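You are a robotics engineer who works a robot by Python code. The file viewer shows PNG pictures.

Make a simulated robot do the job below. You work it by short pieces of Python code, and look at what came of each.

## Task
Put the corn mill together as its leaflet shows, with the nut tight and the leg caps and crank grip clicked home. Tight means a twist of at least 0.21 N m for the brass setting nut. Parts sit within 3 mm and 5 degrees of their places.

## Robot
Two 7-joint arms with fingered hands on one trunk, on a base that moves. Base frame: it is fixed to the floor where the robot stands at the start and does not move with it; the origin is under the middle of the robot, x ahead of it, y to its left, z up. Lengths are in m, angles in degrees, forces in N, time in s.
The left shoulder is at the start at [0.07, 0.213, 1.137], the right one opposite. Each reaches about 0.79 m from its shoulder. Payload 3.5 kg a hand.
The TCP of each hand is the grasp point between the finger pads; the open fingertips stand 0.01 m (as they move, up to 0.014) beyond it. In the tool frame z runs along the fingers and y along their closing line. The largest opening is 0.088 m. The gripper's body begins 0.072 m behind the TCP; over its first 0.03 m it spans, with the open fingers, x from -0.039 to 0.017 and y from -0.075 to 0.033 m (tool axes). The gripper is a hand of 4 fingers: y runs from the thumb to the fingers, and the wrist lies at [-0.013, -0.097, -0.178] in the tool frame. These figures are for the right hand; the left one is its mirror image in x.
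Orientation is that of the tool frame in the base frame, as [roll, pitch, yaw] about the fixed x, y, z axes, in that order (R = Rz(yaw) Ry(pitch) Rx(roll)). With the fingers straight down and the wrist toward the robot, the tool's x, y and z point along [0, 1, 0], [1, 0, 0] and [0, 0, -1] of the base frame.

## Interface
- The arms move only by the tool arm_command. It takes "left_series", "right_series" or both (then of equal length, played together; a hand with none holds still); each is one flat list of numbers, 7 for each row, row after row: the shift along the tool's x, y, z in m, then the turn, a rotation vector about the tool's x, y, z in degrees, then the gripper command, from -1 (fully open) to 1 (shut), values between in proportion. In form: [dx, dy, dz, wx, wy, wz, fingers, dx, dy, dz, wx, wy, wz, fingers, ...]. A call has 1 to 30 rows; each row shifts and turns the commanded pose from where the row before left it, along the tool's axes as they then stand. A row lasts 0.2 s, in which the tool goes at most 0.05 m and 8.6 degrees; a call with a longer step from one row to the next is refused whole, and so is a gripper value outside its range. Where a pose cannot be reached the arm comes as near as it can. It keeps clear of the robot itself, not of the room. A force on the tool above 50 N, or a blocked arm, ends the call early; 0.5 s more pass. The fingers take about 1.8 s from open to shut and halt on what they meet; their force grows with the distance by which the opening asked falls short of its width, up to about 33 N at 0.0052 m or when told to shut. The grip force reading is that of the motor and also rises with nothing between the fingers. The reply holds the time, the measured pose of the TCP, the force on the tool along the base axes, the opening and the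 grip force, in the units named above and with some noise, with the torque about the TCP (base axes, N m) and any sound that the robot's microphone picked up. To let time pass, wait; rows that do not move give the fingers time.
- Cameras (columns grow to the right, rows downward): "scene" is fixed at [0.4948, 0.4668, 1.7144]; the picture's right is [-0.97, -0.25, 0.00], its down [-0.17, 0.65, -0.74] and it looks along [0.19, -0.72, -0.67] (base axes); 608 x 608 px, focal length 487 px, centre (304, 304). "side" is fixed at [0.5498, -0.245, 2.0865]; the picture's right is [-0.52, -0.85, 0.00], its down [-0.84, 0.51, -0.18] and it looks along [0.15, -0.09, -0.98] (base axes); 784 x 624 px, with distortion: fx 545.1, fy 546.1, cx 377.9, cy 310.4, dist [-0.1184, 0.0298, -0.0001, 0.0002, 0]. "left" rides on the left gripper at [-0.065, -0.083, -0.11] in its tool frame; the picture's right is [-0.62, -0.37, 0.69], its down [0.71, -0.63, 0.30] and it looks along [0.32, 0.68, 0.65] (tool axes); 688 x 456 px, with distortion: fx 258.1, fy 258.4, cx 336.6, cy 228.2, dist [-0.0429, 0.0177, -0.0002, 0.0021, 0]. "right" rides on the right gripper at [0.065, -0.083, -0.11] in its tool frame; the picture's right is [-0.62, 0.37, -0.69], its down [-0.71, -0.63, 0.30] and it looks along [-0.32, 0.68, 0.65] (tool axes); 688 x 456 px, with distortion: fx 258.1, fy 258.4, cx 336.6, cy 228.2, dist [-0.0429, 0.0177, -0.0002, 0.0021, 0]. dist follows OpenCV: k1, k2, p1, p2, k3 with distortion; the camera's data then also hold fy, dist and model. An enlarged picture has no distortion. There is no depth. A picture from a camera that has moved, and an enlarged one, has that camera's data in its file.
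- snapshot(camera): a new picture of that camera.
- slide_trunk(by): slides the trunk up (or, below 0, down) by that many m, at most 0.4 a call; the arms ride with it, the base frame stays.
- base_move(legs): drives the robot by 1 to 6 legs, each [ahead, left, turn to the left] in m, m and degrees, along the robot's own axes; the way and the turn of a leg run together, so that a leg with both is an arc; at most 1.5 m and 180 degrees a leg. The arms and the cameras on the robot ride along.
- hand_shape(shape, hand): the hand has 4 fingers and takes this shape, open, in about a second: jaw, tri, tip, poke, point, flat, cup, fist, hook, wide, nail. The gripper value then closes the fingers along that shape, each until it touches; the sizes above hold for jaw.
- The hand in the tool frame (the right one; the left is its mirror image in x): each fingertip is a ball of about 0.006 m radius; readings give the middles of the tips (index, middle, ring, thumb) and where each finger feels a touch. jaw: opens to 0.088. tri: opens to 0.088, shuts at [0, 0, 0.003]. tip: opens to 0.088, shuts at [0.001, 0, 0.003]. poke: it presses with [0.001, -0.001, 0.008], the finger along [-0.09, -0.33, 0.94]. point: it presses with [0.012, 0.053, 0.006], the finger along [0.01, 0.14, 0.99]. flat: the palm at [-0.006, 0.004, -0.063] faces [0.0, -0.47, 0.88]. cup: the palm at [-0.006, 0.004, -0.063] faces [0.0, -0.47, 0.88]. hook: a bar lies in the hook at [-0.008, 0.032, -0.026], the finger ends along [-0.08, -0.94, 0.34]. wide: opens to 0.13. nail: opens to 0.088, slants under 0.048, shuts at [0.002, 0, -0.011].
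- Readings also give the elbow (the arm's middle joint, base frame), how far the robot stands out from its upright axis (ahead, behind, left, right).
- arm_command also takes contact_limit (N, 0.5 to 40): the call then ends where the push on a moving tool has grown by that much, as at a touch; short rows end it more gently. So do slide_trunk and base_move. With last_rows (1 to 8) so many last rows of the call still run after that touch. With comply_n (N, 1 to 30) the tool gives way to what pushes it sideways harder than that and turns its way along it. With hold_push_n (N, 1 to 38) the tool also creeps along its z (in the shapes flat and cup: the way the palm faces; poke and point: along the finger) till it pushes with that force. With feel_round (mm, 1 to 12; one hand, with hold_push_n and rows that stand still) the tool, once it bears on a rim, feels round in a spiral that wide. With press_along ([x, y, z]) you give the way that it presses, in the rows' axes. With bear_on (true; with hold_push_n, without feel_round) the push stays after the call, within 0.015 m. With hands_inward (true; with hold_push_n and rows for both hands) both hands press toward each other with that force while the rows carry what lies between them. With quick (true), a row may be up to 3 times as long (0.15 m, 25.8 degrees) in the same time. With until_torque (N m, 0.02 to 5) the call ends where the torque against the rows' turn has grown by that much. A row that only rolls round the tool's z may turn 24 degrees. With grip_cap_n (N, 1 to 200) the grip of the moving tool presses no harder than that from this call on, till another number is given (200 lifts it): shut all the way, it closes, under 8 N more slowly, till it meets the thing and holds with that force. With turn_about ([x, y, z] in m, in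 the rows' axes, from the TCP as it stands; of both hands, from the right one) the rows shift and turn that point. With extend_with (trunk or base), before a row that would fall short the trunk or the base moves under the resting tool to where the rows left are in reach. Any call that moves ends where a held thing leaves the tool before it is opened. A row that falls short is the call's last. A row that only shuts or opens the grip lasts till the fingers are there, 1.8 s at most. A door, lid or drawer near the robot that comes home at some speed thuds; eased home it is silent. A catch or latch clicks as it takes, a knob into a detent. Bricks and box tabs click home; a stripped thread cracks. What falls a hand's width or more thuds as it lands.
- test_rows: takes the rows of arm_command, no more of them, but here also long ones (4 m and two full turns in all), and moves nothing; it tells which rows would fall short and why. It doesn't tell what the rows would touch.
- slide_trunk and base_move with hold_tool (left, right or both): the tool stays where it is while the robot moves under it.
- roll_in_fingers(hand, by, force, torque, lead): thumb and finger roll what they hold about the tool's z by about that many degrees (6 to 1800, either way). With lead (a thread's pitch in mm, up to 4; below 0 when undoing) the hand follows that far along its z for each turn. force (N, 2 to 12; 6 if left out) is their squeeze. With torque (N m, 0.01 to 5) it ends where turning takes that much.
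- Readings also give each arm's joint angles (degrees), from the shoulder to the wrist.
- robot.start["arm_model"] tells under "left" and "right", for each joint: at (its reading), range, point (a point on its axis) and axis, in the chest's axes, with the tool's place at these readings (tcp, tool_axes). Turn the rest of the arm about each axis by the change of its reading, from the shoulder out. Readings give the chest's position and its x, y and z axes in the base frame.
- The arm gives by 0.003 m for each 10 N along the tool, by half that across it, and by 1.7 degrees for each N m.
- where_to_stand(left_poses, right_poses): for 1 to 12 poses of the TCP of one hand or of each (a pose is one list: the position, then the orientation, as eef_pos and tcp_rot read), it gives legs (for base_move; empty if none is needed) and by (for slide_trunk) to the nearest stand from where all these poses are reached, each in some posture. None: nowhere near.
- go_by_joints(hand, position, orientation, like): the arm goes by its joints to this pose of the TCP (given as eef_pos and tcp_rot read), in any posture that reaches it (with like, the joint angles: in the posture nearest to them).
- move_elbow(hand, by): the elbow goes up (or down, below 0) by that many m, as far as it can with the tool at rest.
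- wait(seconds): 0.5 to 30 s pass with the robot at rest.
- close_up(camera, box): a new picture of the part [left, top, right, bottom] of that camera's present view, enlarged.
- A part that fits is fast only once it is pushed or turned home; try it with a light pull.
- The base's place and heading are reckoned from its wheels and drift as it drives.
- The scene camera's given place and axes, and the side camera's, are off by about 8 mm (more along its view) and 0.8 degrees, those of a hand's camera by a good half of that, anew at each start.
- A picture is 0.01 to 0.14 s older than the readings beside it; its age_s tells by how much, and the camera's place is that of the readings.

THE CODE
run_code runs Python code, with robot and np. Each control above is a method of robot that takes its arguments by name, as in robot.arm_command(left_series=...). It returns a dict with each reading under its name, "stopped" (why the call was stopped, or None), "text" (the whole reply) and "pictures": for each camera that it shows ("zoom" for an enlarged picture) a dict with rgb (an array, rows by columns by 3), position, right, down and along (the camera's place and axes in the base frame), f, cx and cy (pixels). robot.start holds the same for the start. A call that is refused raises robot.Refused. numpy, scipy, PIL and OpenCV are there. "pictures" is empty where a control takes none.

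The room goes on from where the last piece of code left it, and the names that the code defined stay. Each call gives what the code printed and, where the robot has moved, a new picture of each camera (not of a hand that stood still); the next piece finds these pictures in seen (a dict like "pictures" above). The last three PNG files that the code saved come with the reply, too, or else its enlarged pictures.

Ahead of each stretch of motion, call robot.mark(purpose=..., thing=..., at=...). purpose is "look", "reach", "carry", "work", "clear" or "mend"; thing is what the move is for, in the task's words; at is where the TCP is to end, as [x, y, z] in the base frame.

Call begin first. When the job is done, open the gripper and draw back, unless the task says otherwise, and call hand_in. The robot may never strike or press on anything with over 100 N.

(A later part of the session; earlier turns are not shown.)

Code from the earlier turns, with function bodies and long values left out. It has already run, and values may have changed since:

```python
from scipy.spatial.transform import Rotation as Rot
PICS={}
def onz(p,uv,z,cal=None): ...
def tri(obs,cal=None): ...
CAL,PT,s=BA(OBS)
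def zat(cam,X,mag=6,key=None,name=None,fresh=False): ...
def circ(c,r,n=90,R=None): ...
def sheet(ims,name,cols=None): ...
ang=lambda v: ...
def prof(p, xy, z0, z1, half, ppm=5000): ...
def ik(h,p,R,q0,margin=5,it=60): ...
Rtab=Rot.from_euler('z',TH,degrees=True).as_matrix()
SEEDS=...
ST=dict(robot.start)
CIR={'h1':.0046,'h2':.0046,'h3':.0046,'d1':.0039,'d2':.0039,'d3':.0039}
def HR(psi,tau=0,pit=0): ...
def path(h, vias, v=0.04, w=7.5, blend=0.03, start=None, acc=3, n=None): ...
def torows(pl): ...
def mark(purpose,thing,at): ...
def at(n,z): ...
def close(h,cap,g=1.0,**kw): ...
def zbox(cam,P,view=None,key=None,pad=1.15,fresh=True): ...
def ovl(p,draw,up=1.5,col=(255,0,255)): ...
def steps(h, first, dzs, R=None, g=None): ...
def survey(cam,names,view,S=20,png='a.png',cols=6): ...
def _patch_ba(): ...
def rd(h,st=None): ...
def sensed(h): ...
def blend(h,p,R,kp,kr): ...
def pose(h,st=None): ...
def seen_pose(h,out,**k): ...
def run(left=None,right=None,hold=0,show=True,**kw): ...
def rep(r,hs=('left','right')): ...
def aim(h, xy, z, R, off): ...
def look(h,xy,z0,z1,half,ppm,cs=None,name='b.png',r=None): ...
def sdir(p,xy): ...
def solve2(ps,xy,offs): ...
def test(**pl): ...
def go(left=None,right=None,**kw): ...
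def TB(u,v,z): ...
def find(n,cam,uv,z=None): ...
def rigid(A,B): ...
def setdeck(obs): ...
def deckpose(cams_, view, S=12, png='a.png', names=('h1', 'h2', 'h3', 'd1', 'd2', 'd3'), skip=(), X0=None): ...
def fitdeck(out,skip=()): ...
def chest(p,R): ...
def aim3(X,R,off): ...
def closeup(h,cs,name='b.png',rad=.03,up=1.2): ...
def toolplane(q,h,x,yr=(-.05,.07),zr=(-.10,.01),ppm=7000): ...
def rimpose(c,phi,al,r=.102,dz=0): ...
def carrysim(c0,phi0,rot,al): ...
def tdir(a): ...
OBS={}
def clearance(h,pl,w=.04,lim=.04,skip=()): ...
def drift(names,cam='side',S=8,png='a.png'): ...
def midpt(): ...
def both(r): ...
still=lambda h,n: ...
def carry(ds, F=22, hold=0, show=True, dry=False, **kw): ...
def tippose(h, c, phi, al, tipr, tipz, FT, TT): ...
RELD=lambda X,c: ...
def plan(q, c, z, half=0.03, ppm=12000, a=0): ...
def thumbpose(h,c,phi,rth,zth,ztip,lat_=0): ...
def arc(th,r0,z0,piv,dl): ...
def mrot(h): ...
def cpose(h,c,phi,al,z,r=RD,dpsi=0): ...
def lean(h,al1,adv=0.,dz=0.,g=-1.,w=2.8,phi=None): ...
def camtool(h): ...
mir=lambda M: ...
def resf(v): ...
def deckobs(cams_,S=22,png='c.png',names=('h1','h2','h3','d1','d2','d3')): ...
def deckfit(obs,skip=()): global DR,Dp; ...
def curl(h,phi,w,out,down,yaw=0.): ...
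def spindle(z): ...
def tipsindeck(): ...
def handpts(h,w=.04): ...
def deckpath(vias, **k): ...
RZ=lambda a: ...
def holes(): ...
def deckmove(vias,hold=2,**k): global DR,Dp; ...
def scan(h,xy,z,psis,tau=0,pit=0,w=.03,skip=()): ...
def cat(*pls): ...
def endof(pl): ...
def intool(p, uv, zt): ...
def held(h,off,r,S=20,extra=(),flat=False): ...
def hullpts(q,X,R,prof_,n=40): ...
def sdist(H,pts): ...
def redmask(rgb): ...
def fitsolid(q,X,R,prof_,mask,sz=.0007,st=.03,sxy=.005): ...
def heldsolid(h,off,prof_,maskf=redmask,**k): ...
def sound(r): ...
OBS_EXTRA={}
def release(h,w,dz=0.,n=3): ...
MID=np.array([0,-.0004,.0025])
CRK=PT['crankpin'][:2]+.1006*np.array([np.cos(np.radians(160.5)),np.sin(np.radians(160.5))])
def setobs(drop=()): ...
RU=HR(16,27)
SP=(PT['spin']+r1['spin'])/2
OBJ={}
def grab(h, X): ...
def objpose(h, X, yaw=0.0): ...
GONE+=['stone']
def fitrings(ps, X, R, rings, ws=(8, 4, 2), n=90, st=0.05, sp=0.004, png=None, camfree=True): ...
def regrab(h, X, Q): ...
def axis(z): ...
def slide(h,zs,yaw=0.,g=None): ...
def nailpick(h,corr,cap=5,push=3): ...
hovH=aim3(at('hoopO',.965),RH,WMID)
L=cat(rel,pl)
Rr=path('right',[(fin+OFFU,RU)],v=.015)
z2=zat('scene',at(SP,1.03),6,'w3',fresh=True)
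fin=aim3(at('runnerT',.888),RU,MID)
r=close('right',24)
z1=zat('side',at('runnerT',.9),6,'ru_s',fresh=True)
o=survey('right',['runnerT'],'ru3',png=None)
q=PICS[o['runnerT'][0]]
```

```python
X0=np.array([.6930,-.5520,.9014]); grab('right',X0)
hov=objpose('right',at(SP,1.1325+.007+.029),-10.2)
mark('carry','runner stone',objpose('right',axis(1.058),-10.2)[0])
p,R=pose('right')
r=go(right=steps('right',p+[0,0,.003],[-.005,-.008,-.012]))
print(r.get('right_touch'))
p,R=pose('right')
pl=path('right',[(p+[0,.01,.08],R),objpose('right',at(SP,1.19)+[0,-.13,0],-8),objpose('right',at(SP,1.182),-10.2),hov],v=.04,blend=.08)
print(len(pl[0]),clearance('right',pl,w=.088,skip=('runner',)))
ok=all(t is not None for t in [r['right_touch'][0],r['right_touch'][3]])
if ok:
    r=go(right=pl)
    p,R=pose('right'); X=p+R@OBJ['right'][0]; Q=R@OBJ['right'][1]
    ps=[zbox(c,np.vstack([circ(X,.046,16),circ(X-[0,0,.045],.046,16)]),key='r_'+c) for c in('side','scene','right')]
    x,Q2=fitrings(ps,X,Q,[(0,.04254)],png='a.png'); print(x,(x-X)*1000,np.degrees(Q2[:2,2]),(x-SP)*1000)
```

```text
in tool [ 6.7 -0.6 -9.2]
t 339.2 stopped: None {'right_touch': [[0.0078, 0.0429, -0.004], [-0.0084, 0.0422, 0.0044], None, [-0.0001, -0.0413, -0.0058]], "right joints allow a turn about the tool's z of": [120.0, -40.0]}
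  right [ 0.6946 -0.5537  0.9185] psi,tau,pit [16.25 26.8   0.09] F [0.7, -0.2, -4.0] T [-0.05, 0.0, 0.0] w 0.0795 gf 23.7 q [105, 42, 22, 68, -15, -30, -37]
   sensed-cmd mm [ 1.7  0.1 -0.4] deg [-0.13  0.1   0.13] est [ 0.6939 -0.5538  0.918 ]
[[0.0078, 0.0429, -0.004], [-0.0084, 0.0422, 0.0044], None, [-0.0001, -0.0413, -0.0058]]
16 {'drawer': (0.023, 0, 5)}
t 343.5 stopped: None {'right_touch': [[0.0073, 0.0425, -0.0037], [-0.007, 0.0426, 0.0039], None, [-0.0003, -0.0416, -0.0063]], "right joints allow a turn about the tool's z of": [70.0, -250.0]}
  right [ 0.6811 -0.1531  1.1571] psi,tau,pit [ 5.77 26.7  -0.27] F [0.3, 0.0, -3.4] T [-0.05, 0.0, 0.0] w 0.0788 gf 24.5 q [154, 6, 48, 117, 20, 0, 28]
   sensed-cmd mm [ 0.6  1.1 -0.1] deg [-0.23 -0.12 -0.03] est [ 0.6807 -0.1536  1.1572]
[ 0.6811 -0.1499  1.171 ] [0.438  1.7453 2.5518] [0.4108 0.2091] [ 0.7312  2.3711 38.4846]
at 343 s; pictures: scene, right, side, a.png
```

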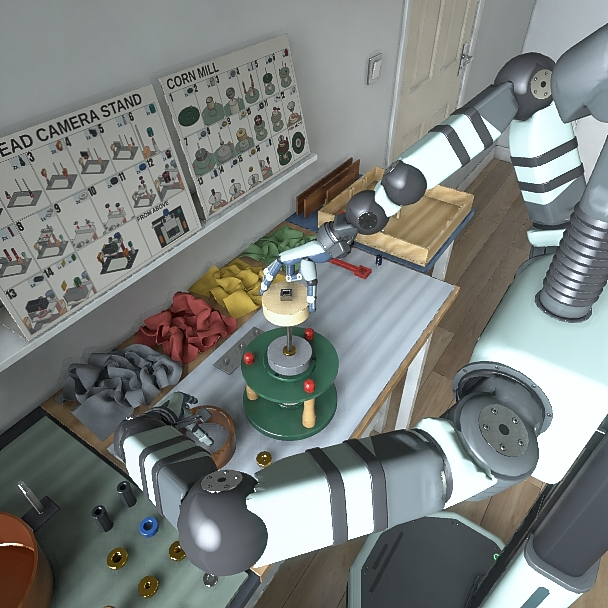

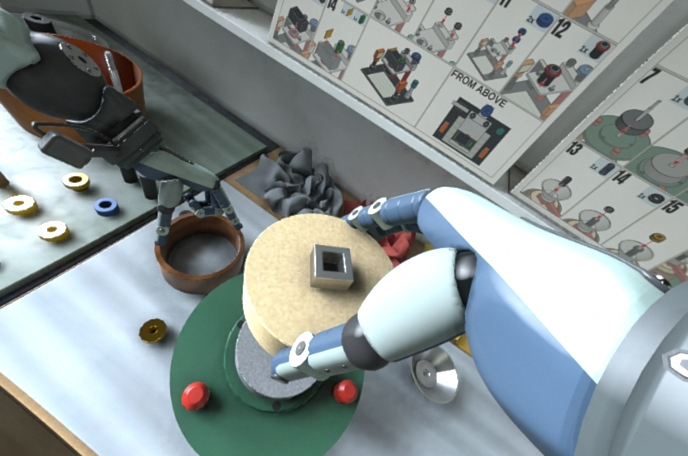

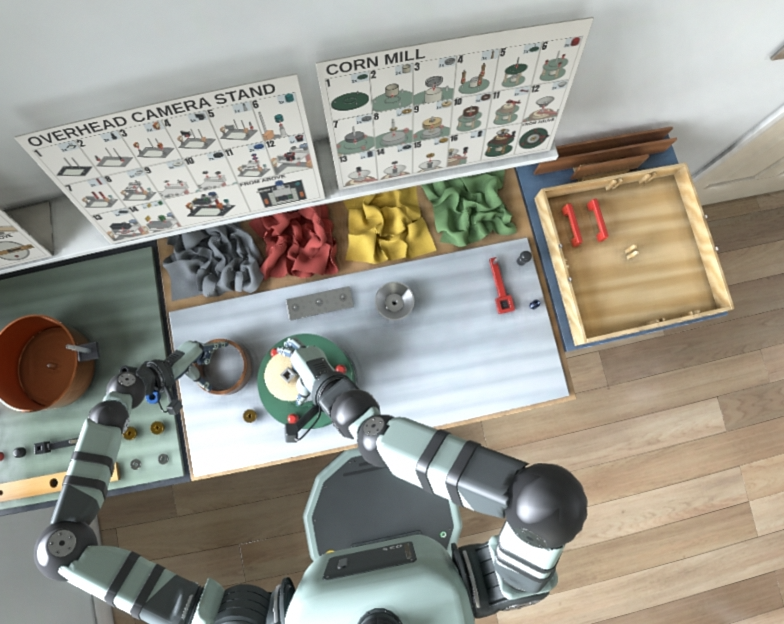

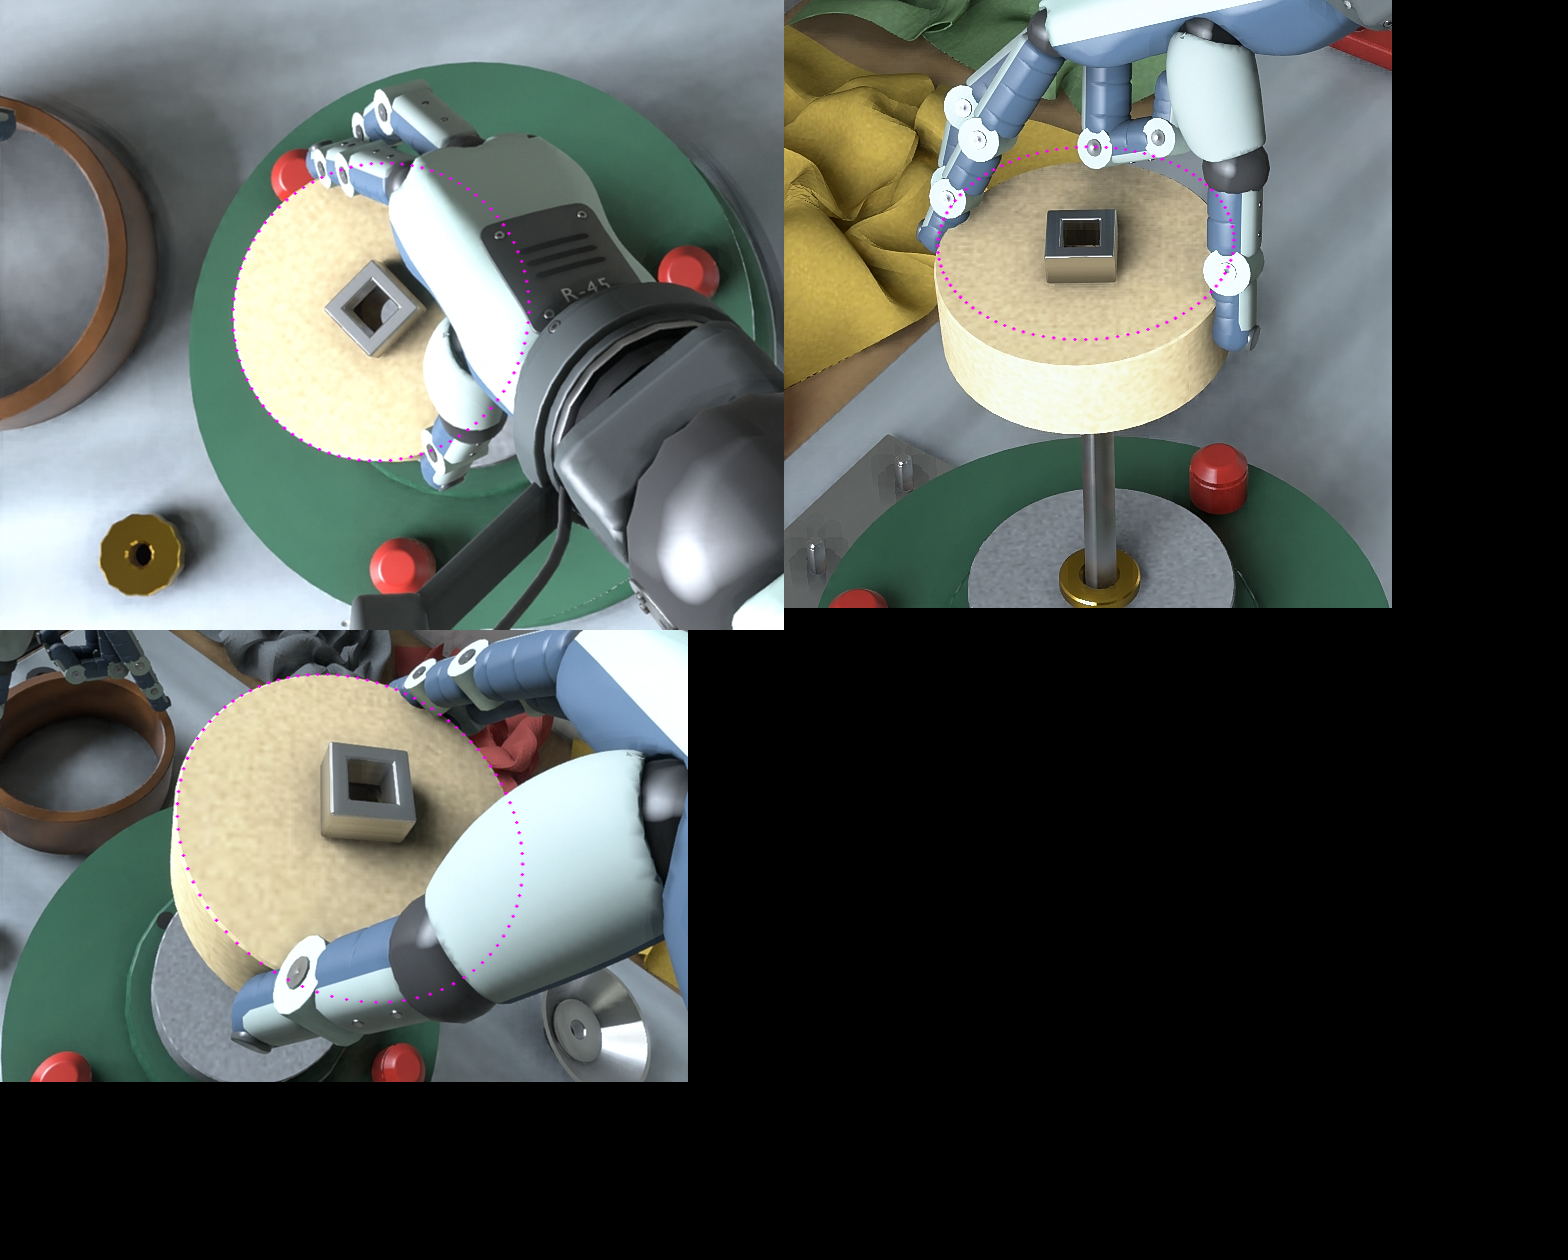

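```python
X1=tri([(ps[0],(382,312)),(ps[1],(301,263))]); print(X1)
Q1=Rot.from_rotvec([np.radians(-3),0,0]).as_matrix()@Q
x,Q2=fitrings(ps,X1,Q1,[(0,.04254),(-.028,.04254)],ws=(12,8,4,2),st=.1,png='a.png'); print(x,(x-X)*1000,np.degrees(Q2[:2,2]),(x-SP)*1000,'bottom',(x-Q2[:,2]*.028-SP)*1000)
```

```text
[ 0.6814 -0.1491  1.1625]
[ 0.6819 -0.1484  1.1642] [ 1.2902  3.1623 -4.2465] [0.6198 2.9467] [ 1.5833  3.7881 31.6863] bottom [1.2804 2.3481 3.725 ]
at 343 s; pictures: a.png
```

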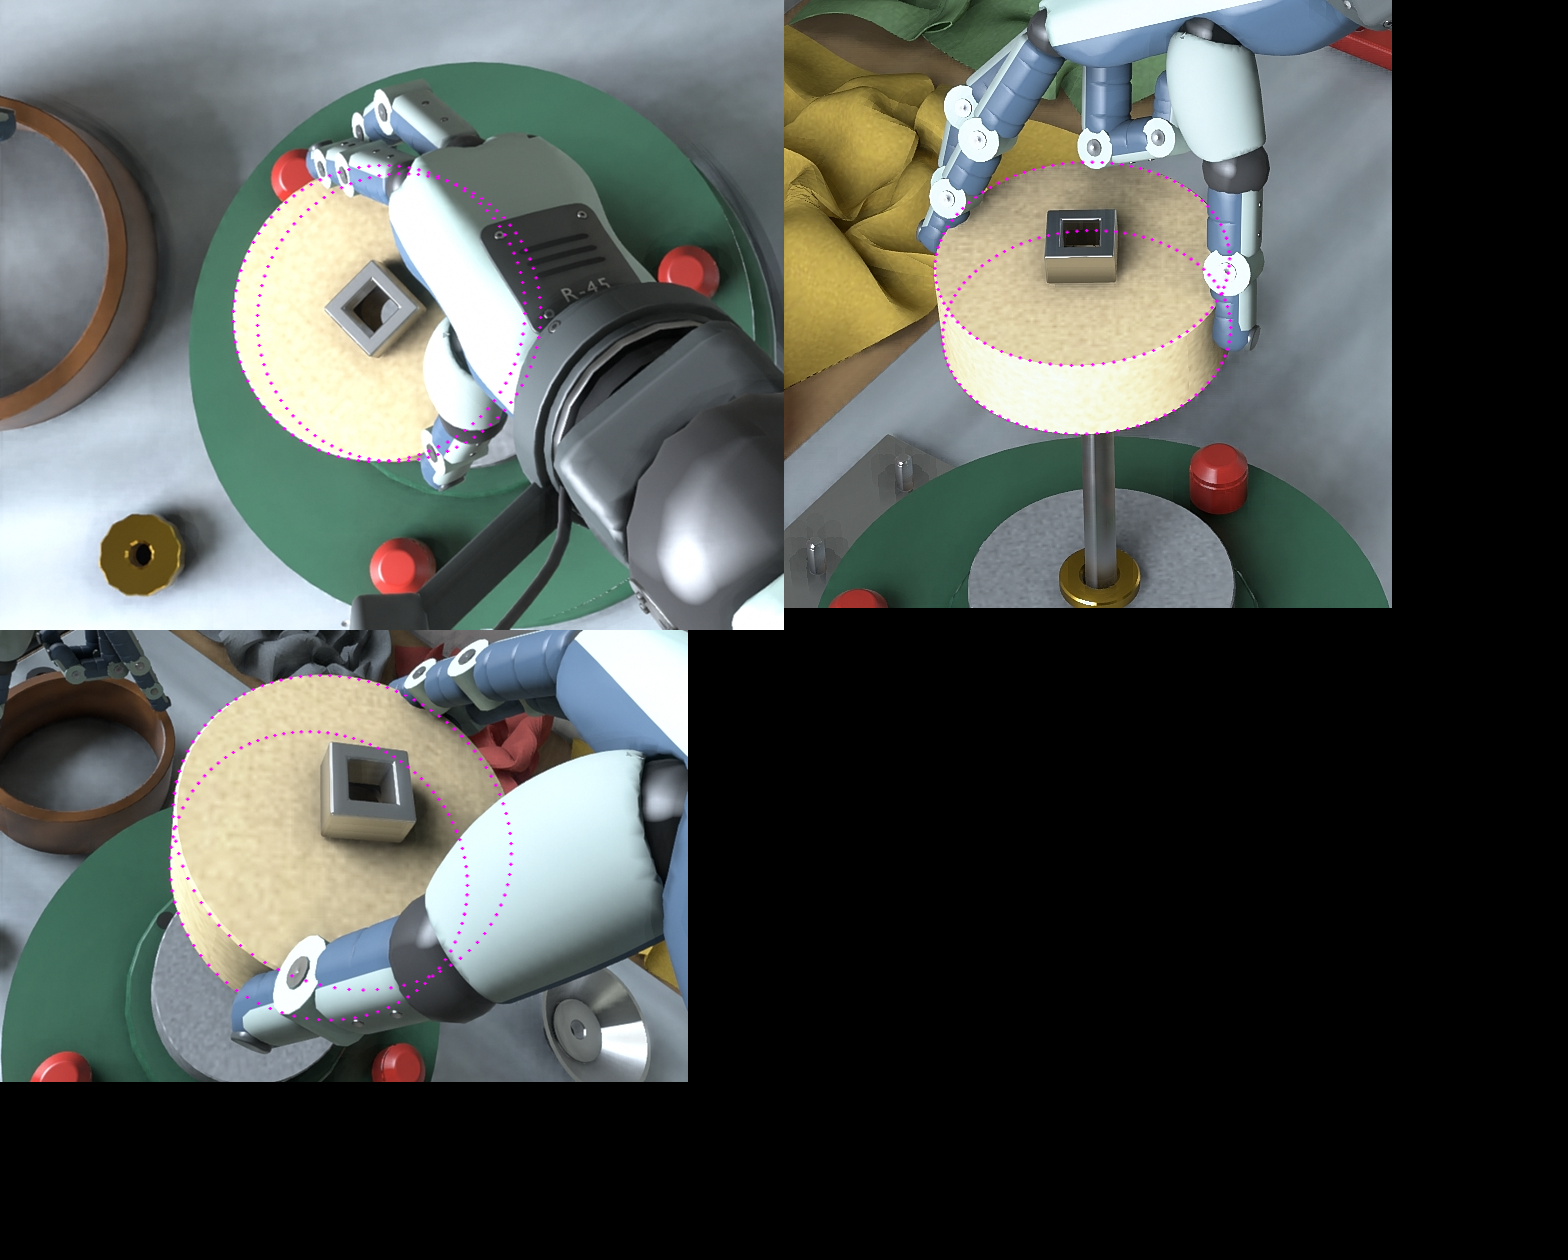

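```python
sq=[onz(ps[0],u,1.1745) for u in[(373,260),(421,309),(374,357),(325,308)]]
print([round(ang(sq[i]-sq[(i+1)%4])%90,1) for i in range(4)], np.mean(sq,0))
ya=np.mean([ang(sq[i]-sq[(i+1)%4])%90 for i in range(4)]); YR=14.3-ya; print('yaw',YR)
# Q2's z is the stone's axis; keep its yaw as it is
zz=Q2[:,2]; Qn=Rot.from_rotvec(np.cross([0,0,1],zz)).as_matrix()
regrab('right',x,Qn)
r=go(right=slide('right',[1.165,1.165,1.163,1.160,1.157,1.153,1.149,1.144,1.139],YR),contact_limit=4)
p,R=pose('right'); X=p+R@OBJ['right'][0]; Q=R@OBJ['right'][1]
ps=[zbox(c,np.vstack([circ(X,.046,16),circ(X-[0,0,.045],.046,16)]),key='r_'+c) for c in('side','scene','right')]
x,Q2=fitrings(ps,X,Q,[(0,.04254),(-.028,.04254)],ws=(12,8,4,2),st=.1,png='a.png'); print(x,(x-X)*1000,np.degrees(Q2[:2,2]),(x-SP)*1000,'bottom',(x-Q2[:,2]*.028-SP)*1000)
```

```text
[np.float64(13.7), np.float64(14.6), np.float64(14.4), np.float64(14.2)] [ 0.6821 -0.1488  1.1745]
yaw 0.07084919816826307
t 345.7 stopped: None {'right_touch': [[0.0072, 0.043, -0.0029], [-0.0072, 0.0423, 0.0046], None, [-0.0003, -0.0415, -0.0056]], "right joints allow a turn about the tool's z of": [80.0, -240.0]}
  right [ 0.6781 -0.1569  1.1325] psi,tau,pit [ 5.9  29.9   0.35] F [-0.6, -0.6, -4.8] T [-0.01, 0.01, 0.01] w 0.0788 gf 23.7 q [150, 8, 46, 120, 18, 6, 27]
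   sensed-cmd mm [-1.3  0.1  0.3] deg [ 0.13  0.35 -0.02] est [ 0.6788 -0.1569  1.1318]
[ 0.679  -0.1527  1.1396] [-0.9457 -0.5322  0.5574] [ 0.6588 -0.1283] [-1.32   -0.4758  7.1361] bottom [ -1.642   -0.4131 -20.862 ]
at 346 s; pictures: scene, right, side, a.png
```

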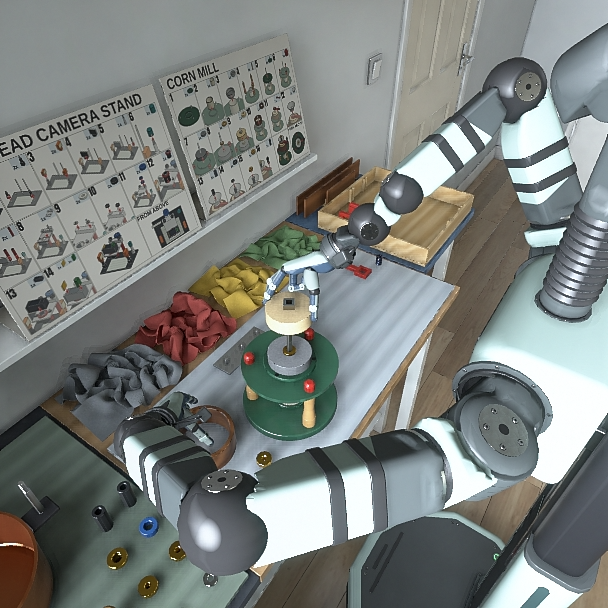

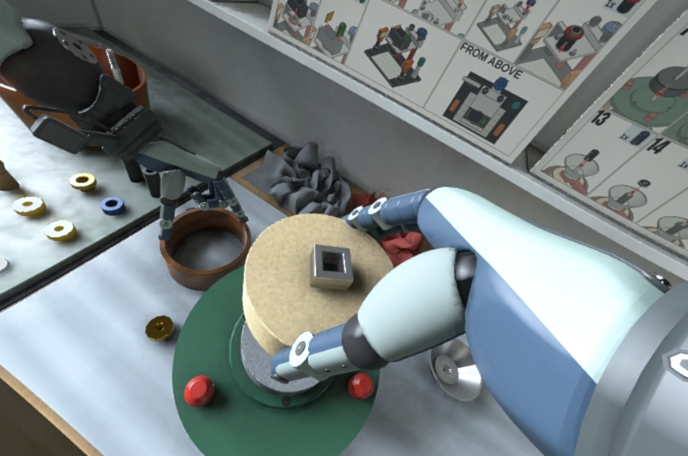

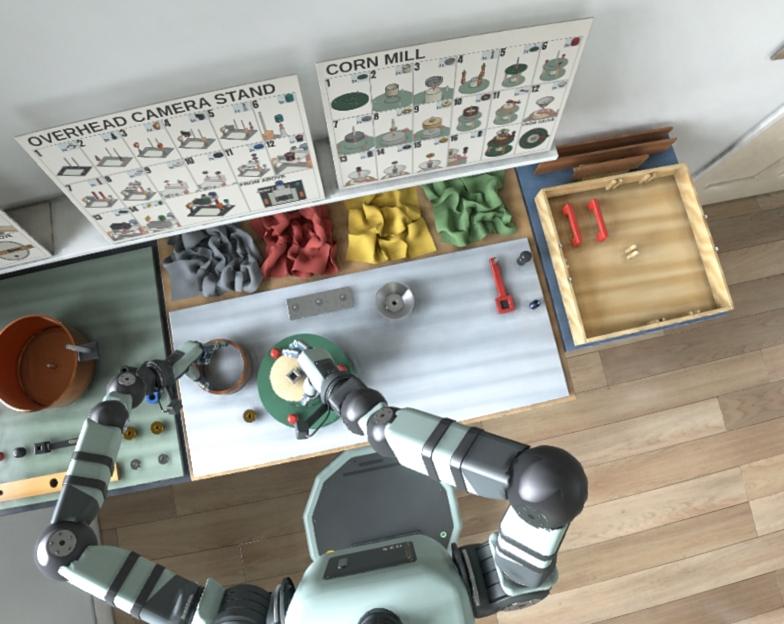

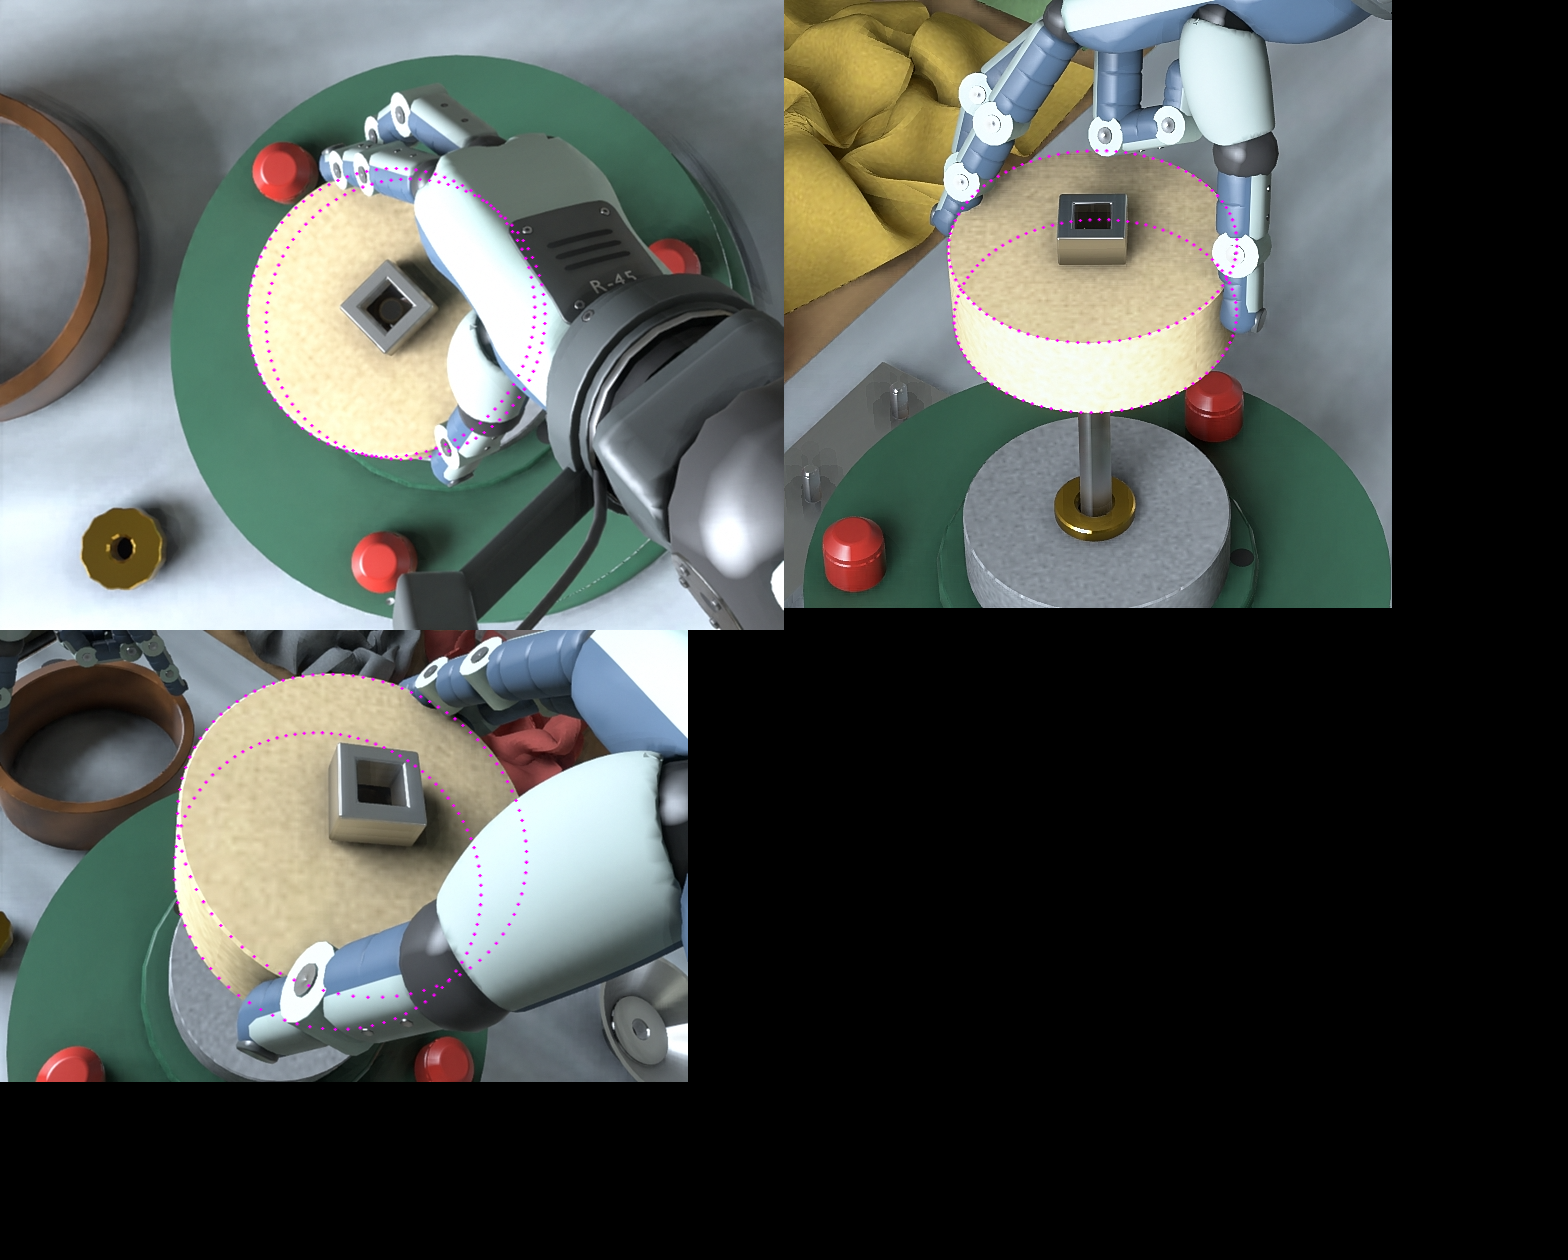

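```python
Qn=Rot.from_rotvec(np.cross([0,0,1],Q2[:,2])*.7).as_matrix()
regrab('right',X+(x-X)*.9,Qn)
zs=[1.137,1.134,1.130,1.126,1.122]+list(np.arange(1.117,1.064,-.005))+[1.063,1.060,1.0575,1.0555,1.054]
r=go(right=slide('right',zs),contact_limit=4)
p,R=pose('right'); X=p+R@OBJ['right'][0]; Q=R@OBJ['right'][1]
ps=[zbox(c,np.vstack([circ(X,.046,16),circ(X-[0,0,.045],.046,16)]),key='r_'+c) for c in('side','scene','right')]
x,Q2=fitrings(ps,X,Q,[(0,.04254),(-.028,.04254)],ws=(12,8,4,2),st=.1,png='a.png'); print(x,(x-X)*1000,np.degrees(Q2[:2,2]),(x-axis(x[2]))*1000)
```

```text
t 350.6 stopped: stopped in row 21 (right hand): the force on the tool changed by as much as was asked; the commanded pose now lies on the row's line, as far along as the tool got {'right_touch': [[0.007, 0.0423, -0.0037], [-0.0077, 0.0411, 0.0045], None, [0.0, -0.0421, -0.0055]], "right joints allow a turn about the tool's z of": [120.0, -220.0]}
  right [ 0.6788 -0.1574  1.0501] psi,tau,pit [ 5.9  29.7  -0.52] F [-0.3, 0.5, -3.0] T [-0.02, 0.0, 0.0] w 0.0781 gf 23.4 q [138, 3, 42, 122, 16, 21, 23]
   sensed-cmd mm [-0.9 -0.5  3.5] deg [-0.27 -0.16  0.02] est [ 0.6796 -0.1569  1.0497]
[ 0.6797 -0.1525  1.0575] [-0.1041  0.1816  0.0024] [-0.1373 -0.2905] [-0.5836 -0.0463  0.    ]
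at 351 s; pictures: scene, right, side, a.png
```

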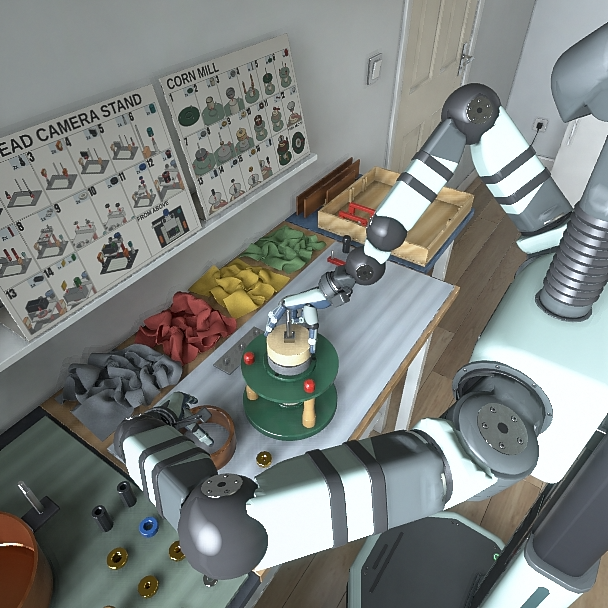

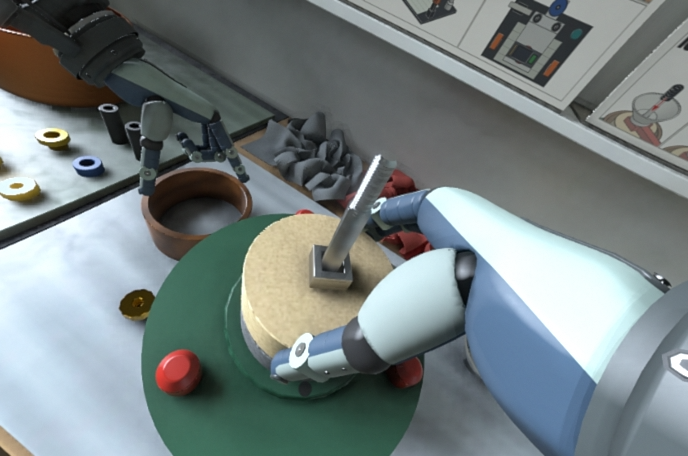

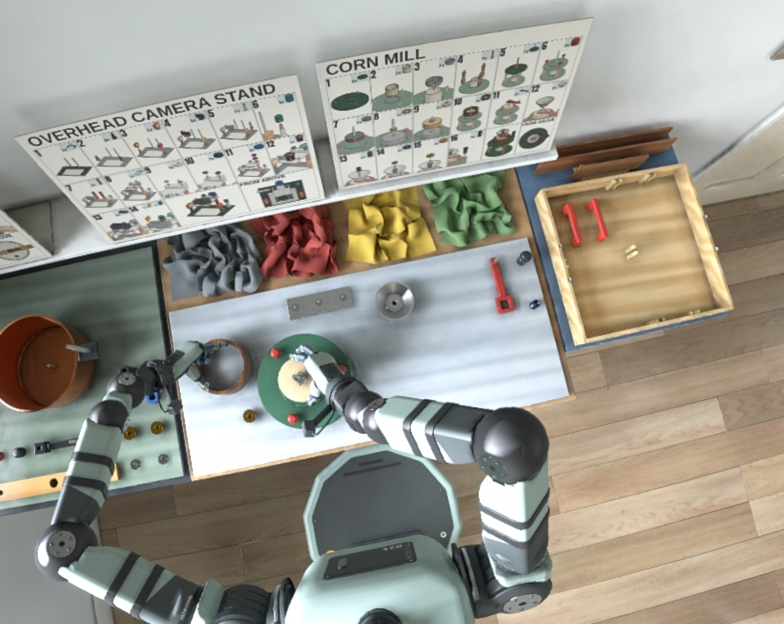

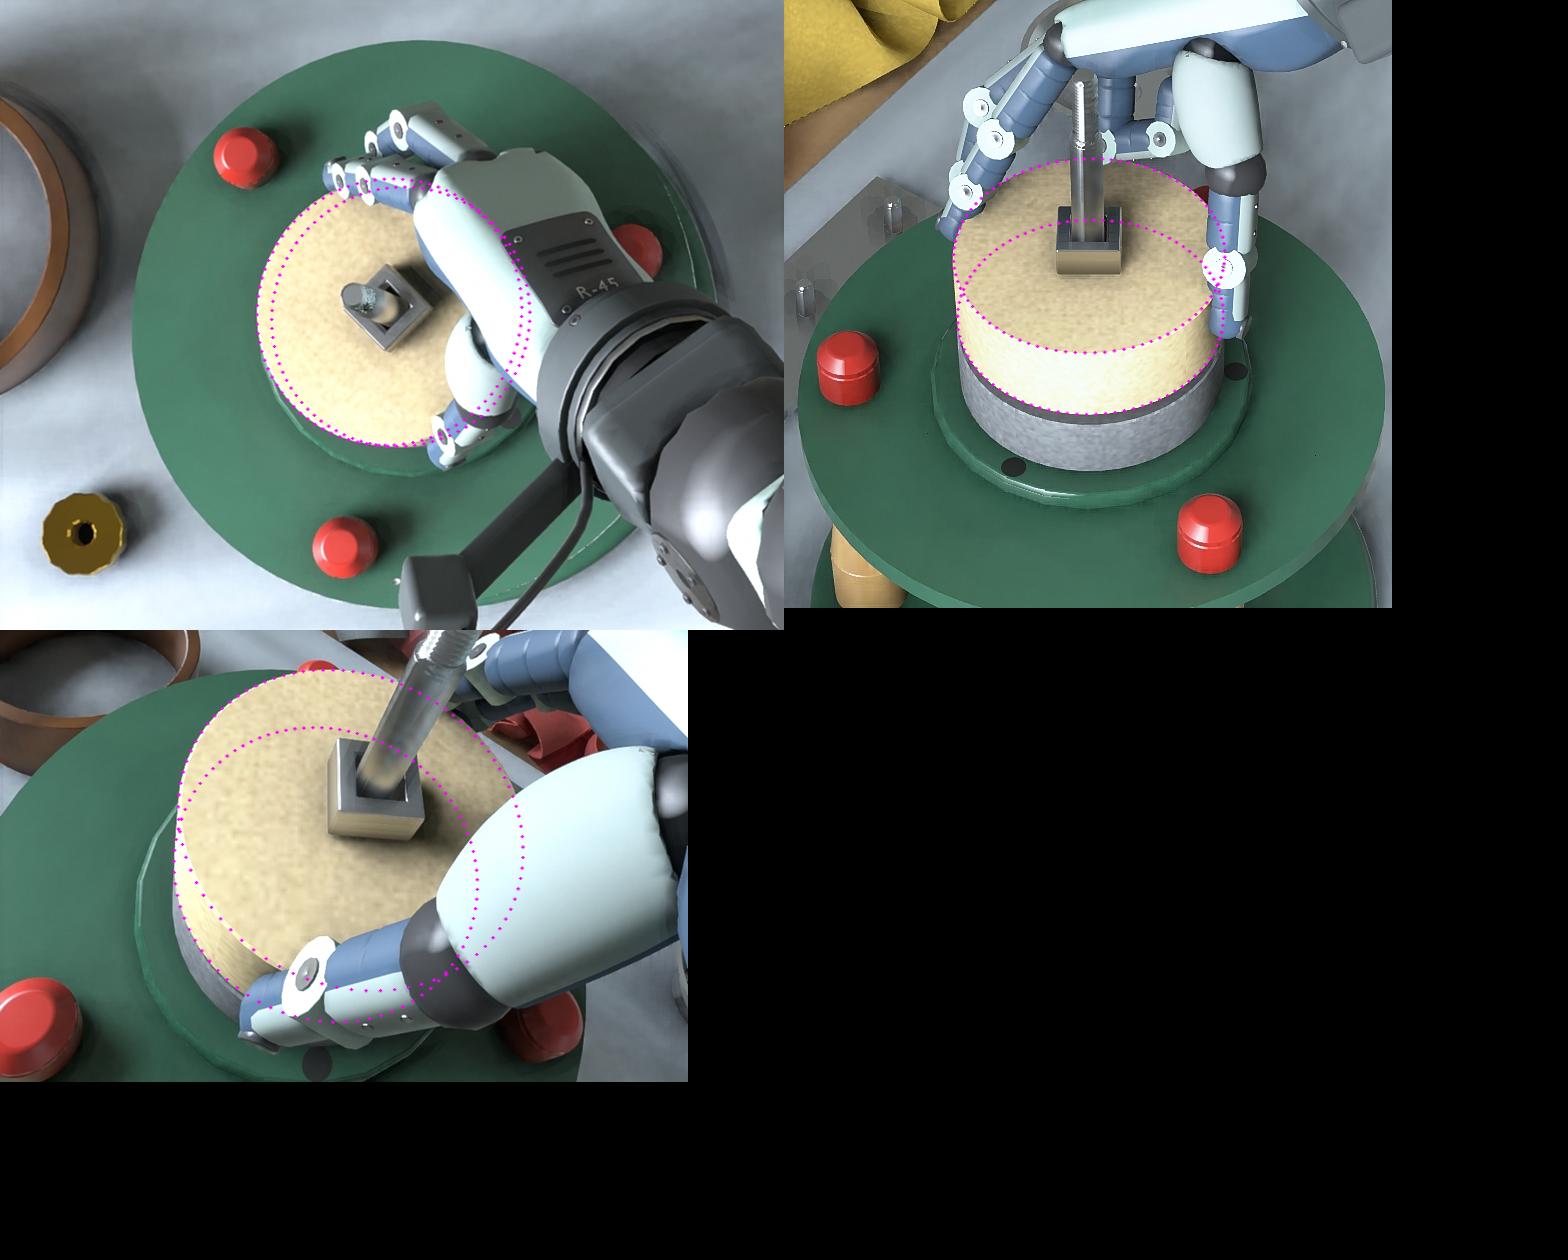

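```python
GONE.add('runner') if isinstance(GONE,set) else GONE.append('runner')
OBS_EXTRA['stack']=(SP[:2],.0425,1.058); setobs(); OBS.pop('runner',None)
print(GONE,list(OBS)[:30])
zc=zat('side',at(CRK,.884)+[.045,-.016,0],6,'crank_s',fresh=True); zs_=zat('scene',at(CRK,.884)+[.045,-.016,0],6,'crank_c',fresh=True)
C0=at(CRK,.884); cd=at('crankpin',.884)-C0; cd/=np.linalg.norm(cd); print(ang(cd),Rtab.T@C0)
sheet([plan(zc,C0+cd*.045,.884,.08,5500,0),plan(zs_,C0+cd*.045,.884,.08,5500,0)],'a.png',2)
G=C0+cd*.045
for tau in(0,-10,-20):
  for pit in(0,10,-10,20,-20):
    print(tau,pit,scan('right',G,.882,[90],tau=tau,pit=pit,w=.035,skip=('crank',)),scan('right',SP+tdir(-56)*.045,1.068,[34],tau=tau,pit=pit,w=.035))
```

```text
['cup', 'base', 'cap1', 'cap2', 'cap3', 'stone', 'runner'] ['topA', 'topB', 'topC', 'spin', 'hoop', 'hopper', 'spring', 'grip', 'drawer0', 'drawer1', 'drawer2', 'drawer3', 'drawer4', 'drawer5', 'drawer6', 'drawer7', 'drawer8', 'drawer9', 'drawer10', 'drawer11', 'drawer12', 'drawer13', 'drawer14', 'deck', 'boss', 'crankpin', 'crank', 'nut', 'stack', 'drawer90']
-19.499999999999993 [ 0.776  -0.3811  0.884 ]
0 0 ["90:-{'grip': 0.028, 'crankpin': 0.022}"] ["34:q4=111,q7=-12{'spin': 0.022, 'stack': 0.0}"]
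0 10 ["90:-{'crankpin': 0.025}"] ["34:q4=102,q7=-12{'spin': 0.028, 'stack': -0.004}"]
0 -10 ["90:-{'grip': 0.02, 'crankpin': 0.02}"] ["34:q4=119,q7=-13{'spin': 0.018, 'stack': 0.001}"]
0 20 ["90:q4=30,q7=-97{'crankpin': 0.027}"] ["34:q4=92,q7=-13{'stack': -0.006}"]
0 -20 ["90:-{'grip': 0.011, 'drawer': 0.024, 'crankpin': 0.019}"] ["34:q4=124,q7=-16{'spin': 0.018, 'stack': 0.0}"]
-10 0 ["90:q4=16,q7=-110{'crankpin': 0.03}"] ["34:q4=111,q7=-10{'spin': 0.012, 'stack': -0.001}"]
-10 10 ['90:q4=39,q7=-100'] ["34:q4=102,q7=-11{'spin': 0.016, 'stack': -0.004}"]
-10 -10 ["90:-{'grip': 0.029, 'crankpin': 0.029}"] ["34:q4=119,q7=-9{'spin': 0.005, 'stack': 0.002}"]
-10 20 ['90:q4=52,q7=-102'] ["34:q4=92,q7=-13{'spin': 0.02, 'stack': -0.004}"]
-10 -20 ["90:-{'grip': 0.02, 'drawer': 0.015, 'crankpin': 0.028}"] ["34:q4=125,q7=-10{'spin': 0.005, 'stack': 0.002}"]
-20 0 ['90:q4=36,q7=-104'] ["34:q4=111,q7=-8{'spin': 0.001, 'stack': -0.001}"]
-20 10 ['90:q4=55,q7=-107'] ["34:q4=101,q7=-13{'spin': 0.003, 'stack': -0.003}"]
-20 -10 ["90:q4=12,q7=-126{'drawer': 0.029}"] ["34:q4=118,q7=-6{'spin': -0.007, 'stack': 0.002}"]
-20 20 ['90:q4=66,q7=-109'] ["34:q4=89,q7=-23{'spin': 0.008, 'stack': -0.002}"]
-20 -20 ["90:-{'grip': 0.029, 'drawer': 0.007}"] ["34:q4=124,q7=-5{'spin': -0.007, 'stack': 0.004}"]
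at 351 s; pictures: a.png
```

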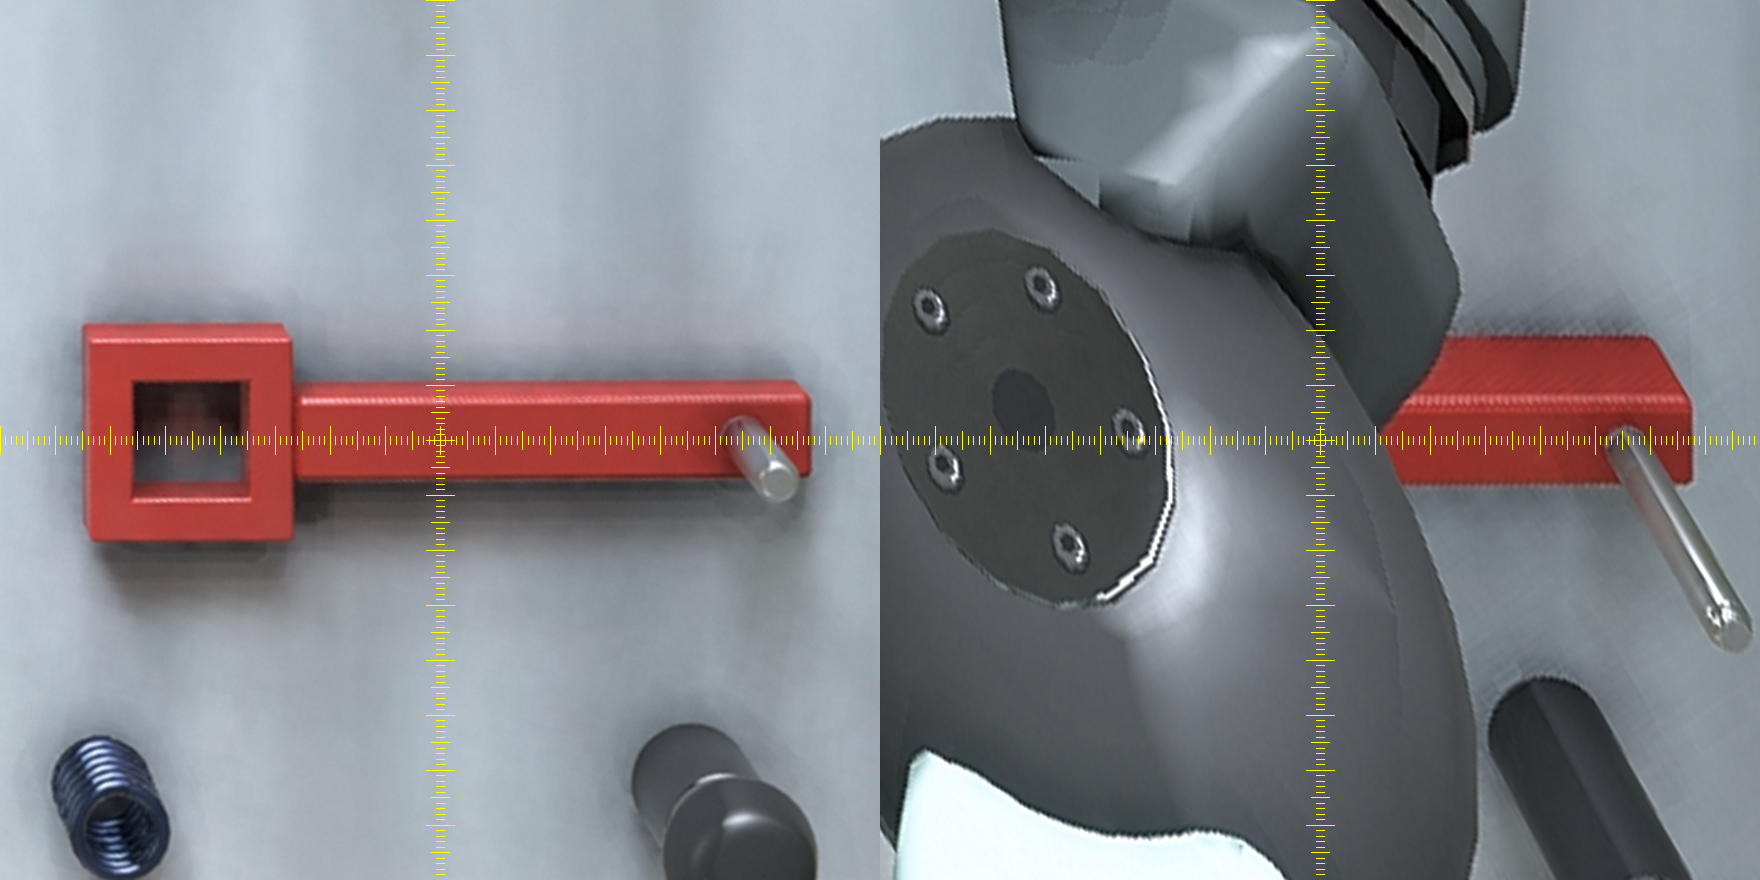

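```python
print([ (j['range']) for j in robot.start['arm_model']['right']['joints']] if 'joints' in robot.start['arm_model']['right'] else robot.start['arm_model']['right'].keys())
print([k for k in ST if 'chest' in k or 'trunk' in k],[ST[k] for k in ST if 'chest' in k or 'trunk' in k])
def q_at(h,p,R,dz=0):
    for seed in [ST[h+'_joint angles']]+SEEDS[h]:
        q,ok=ik(h,*chest(np.array(p)-[0,0,dz],R),seed,margin=6)
        if ok: return np.round(q).astype(int).tolist()
for dz in(0,-.02,-.04,-.06,-.08,-.1):
    print(dz,q_at('right',at(G,.882),HR(90),dz),q_at('right',at(SP+tdir(-56)*.045,1.15),HR(34),dz),q_at('right',at('grip',.91),HR(0),dz),q_at('left',at(SP,1.14),HR(-45),dz))
pl=path('right',[(at(G,.95),HR(90)),(at(G,.882),HR(90))]); print(robot.test_rows(right_series=torows(pl))['text'])
```

```text
dict_keys(['at', 'range', 'point', 'axis', 'slides', 'tcp', 'tool_axes'])
['trunk travel left (down, up)', 'chest position', 'chest axes'] [[-0.783, 0.057], [0.2376, -0.0689, 1.2188], [[0.9392, -0.3435, -0.0034], [0.3435, 0.9392, -0.0015], [0.0037, 0.0002, 1.0]]]
0 None [155, 2, 41, 108, 16, -14, -12] [107, 37, 6, 58, -6, -16, -36] [141, 37, 59, 120, 42, -11, -44]
-0.02 None [157, 2, 41, 106, 17, -18, -13] [111, 37, 6, 60, -5, -17, -36] [144, 37, 60, 119, 43, -15, -44]
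-0.04 None [158, 3, 42, 104, 17, -21, -13] [114, 38, 5, 62, -3, -18, -37] [146, 37, 61, 117, 44, -18, -44]
-0.06 None [160, 3, 42, 102, 17, -25, -13] [118, 38, 5, 63, -1, -19, -38] [148, 36, 62, 114, 45, -22, -44]
-0.08 None [161, 4, 43, 100, 18, -28, -13] [121, 38, 4, 64, 0, -21, -38] [149, 35, 62, 112, 46, -25, -45]
-0.1 None [162, 4, 43, 97, 18, -32, -14] [124, 37, 4, 65, 2, -23, -38] [151, 34, 63, 109, 47, -28, -45]
right hand would fall short: row 14, 15 (row 14: the arm is stretched; short by 0.02 m and 2.0 degrees; the last pose is in reach with the trunk moved by -0.15 m; with extend_with the robot looks for a place from which the rows are in reach)
right fingertips at the last pose, as now bent (base frame): [[0.653, -0.589, 0.878], [0.666, -0.596, 0.877], [0.663, -0.646, 0.936], [0.629, -0.68, 0.879]]
at 351 s; pictures: scene, side
```

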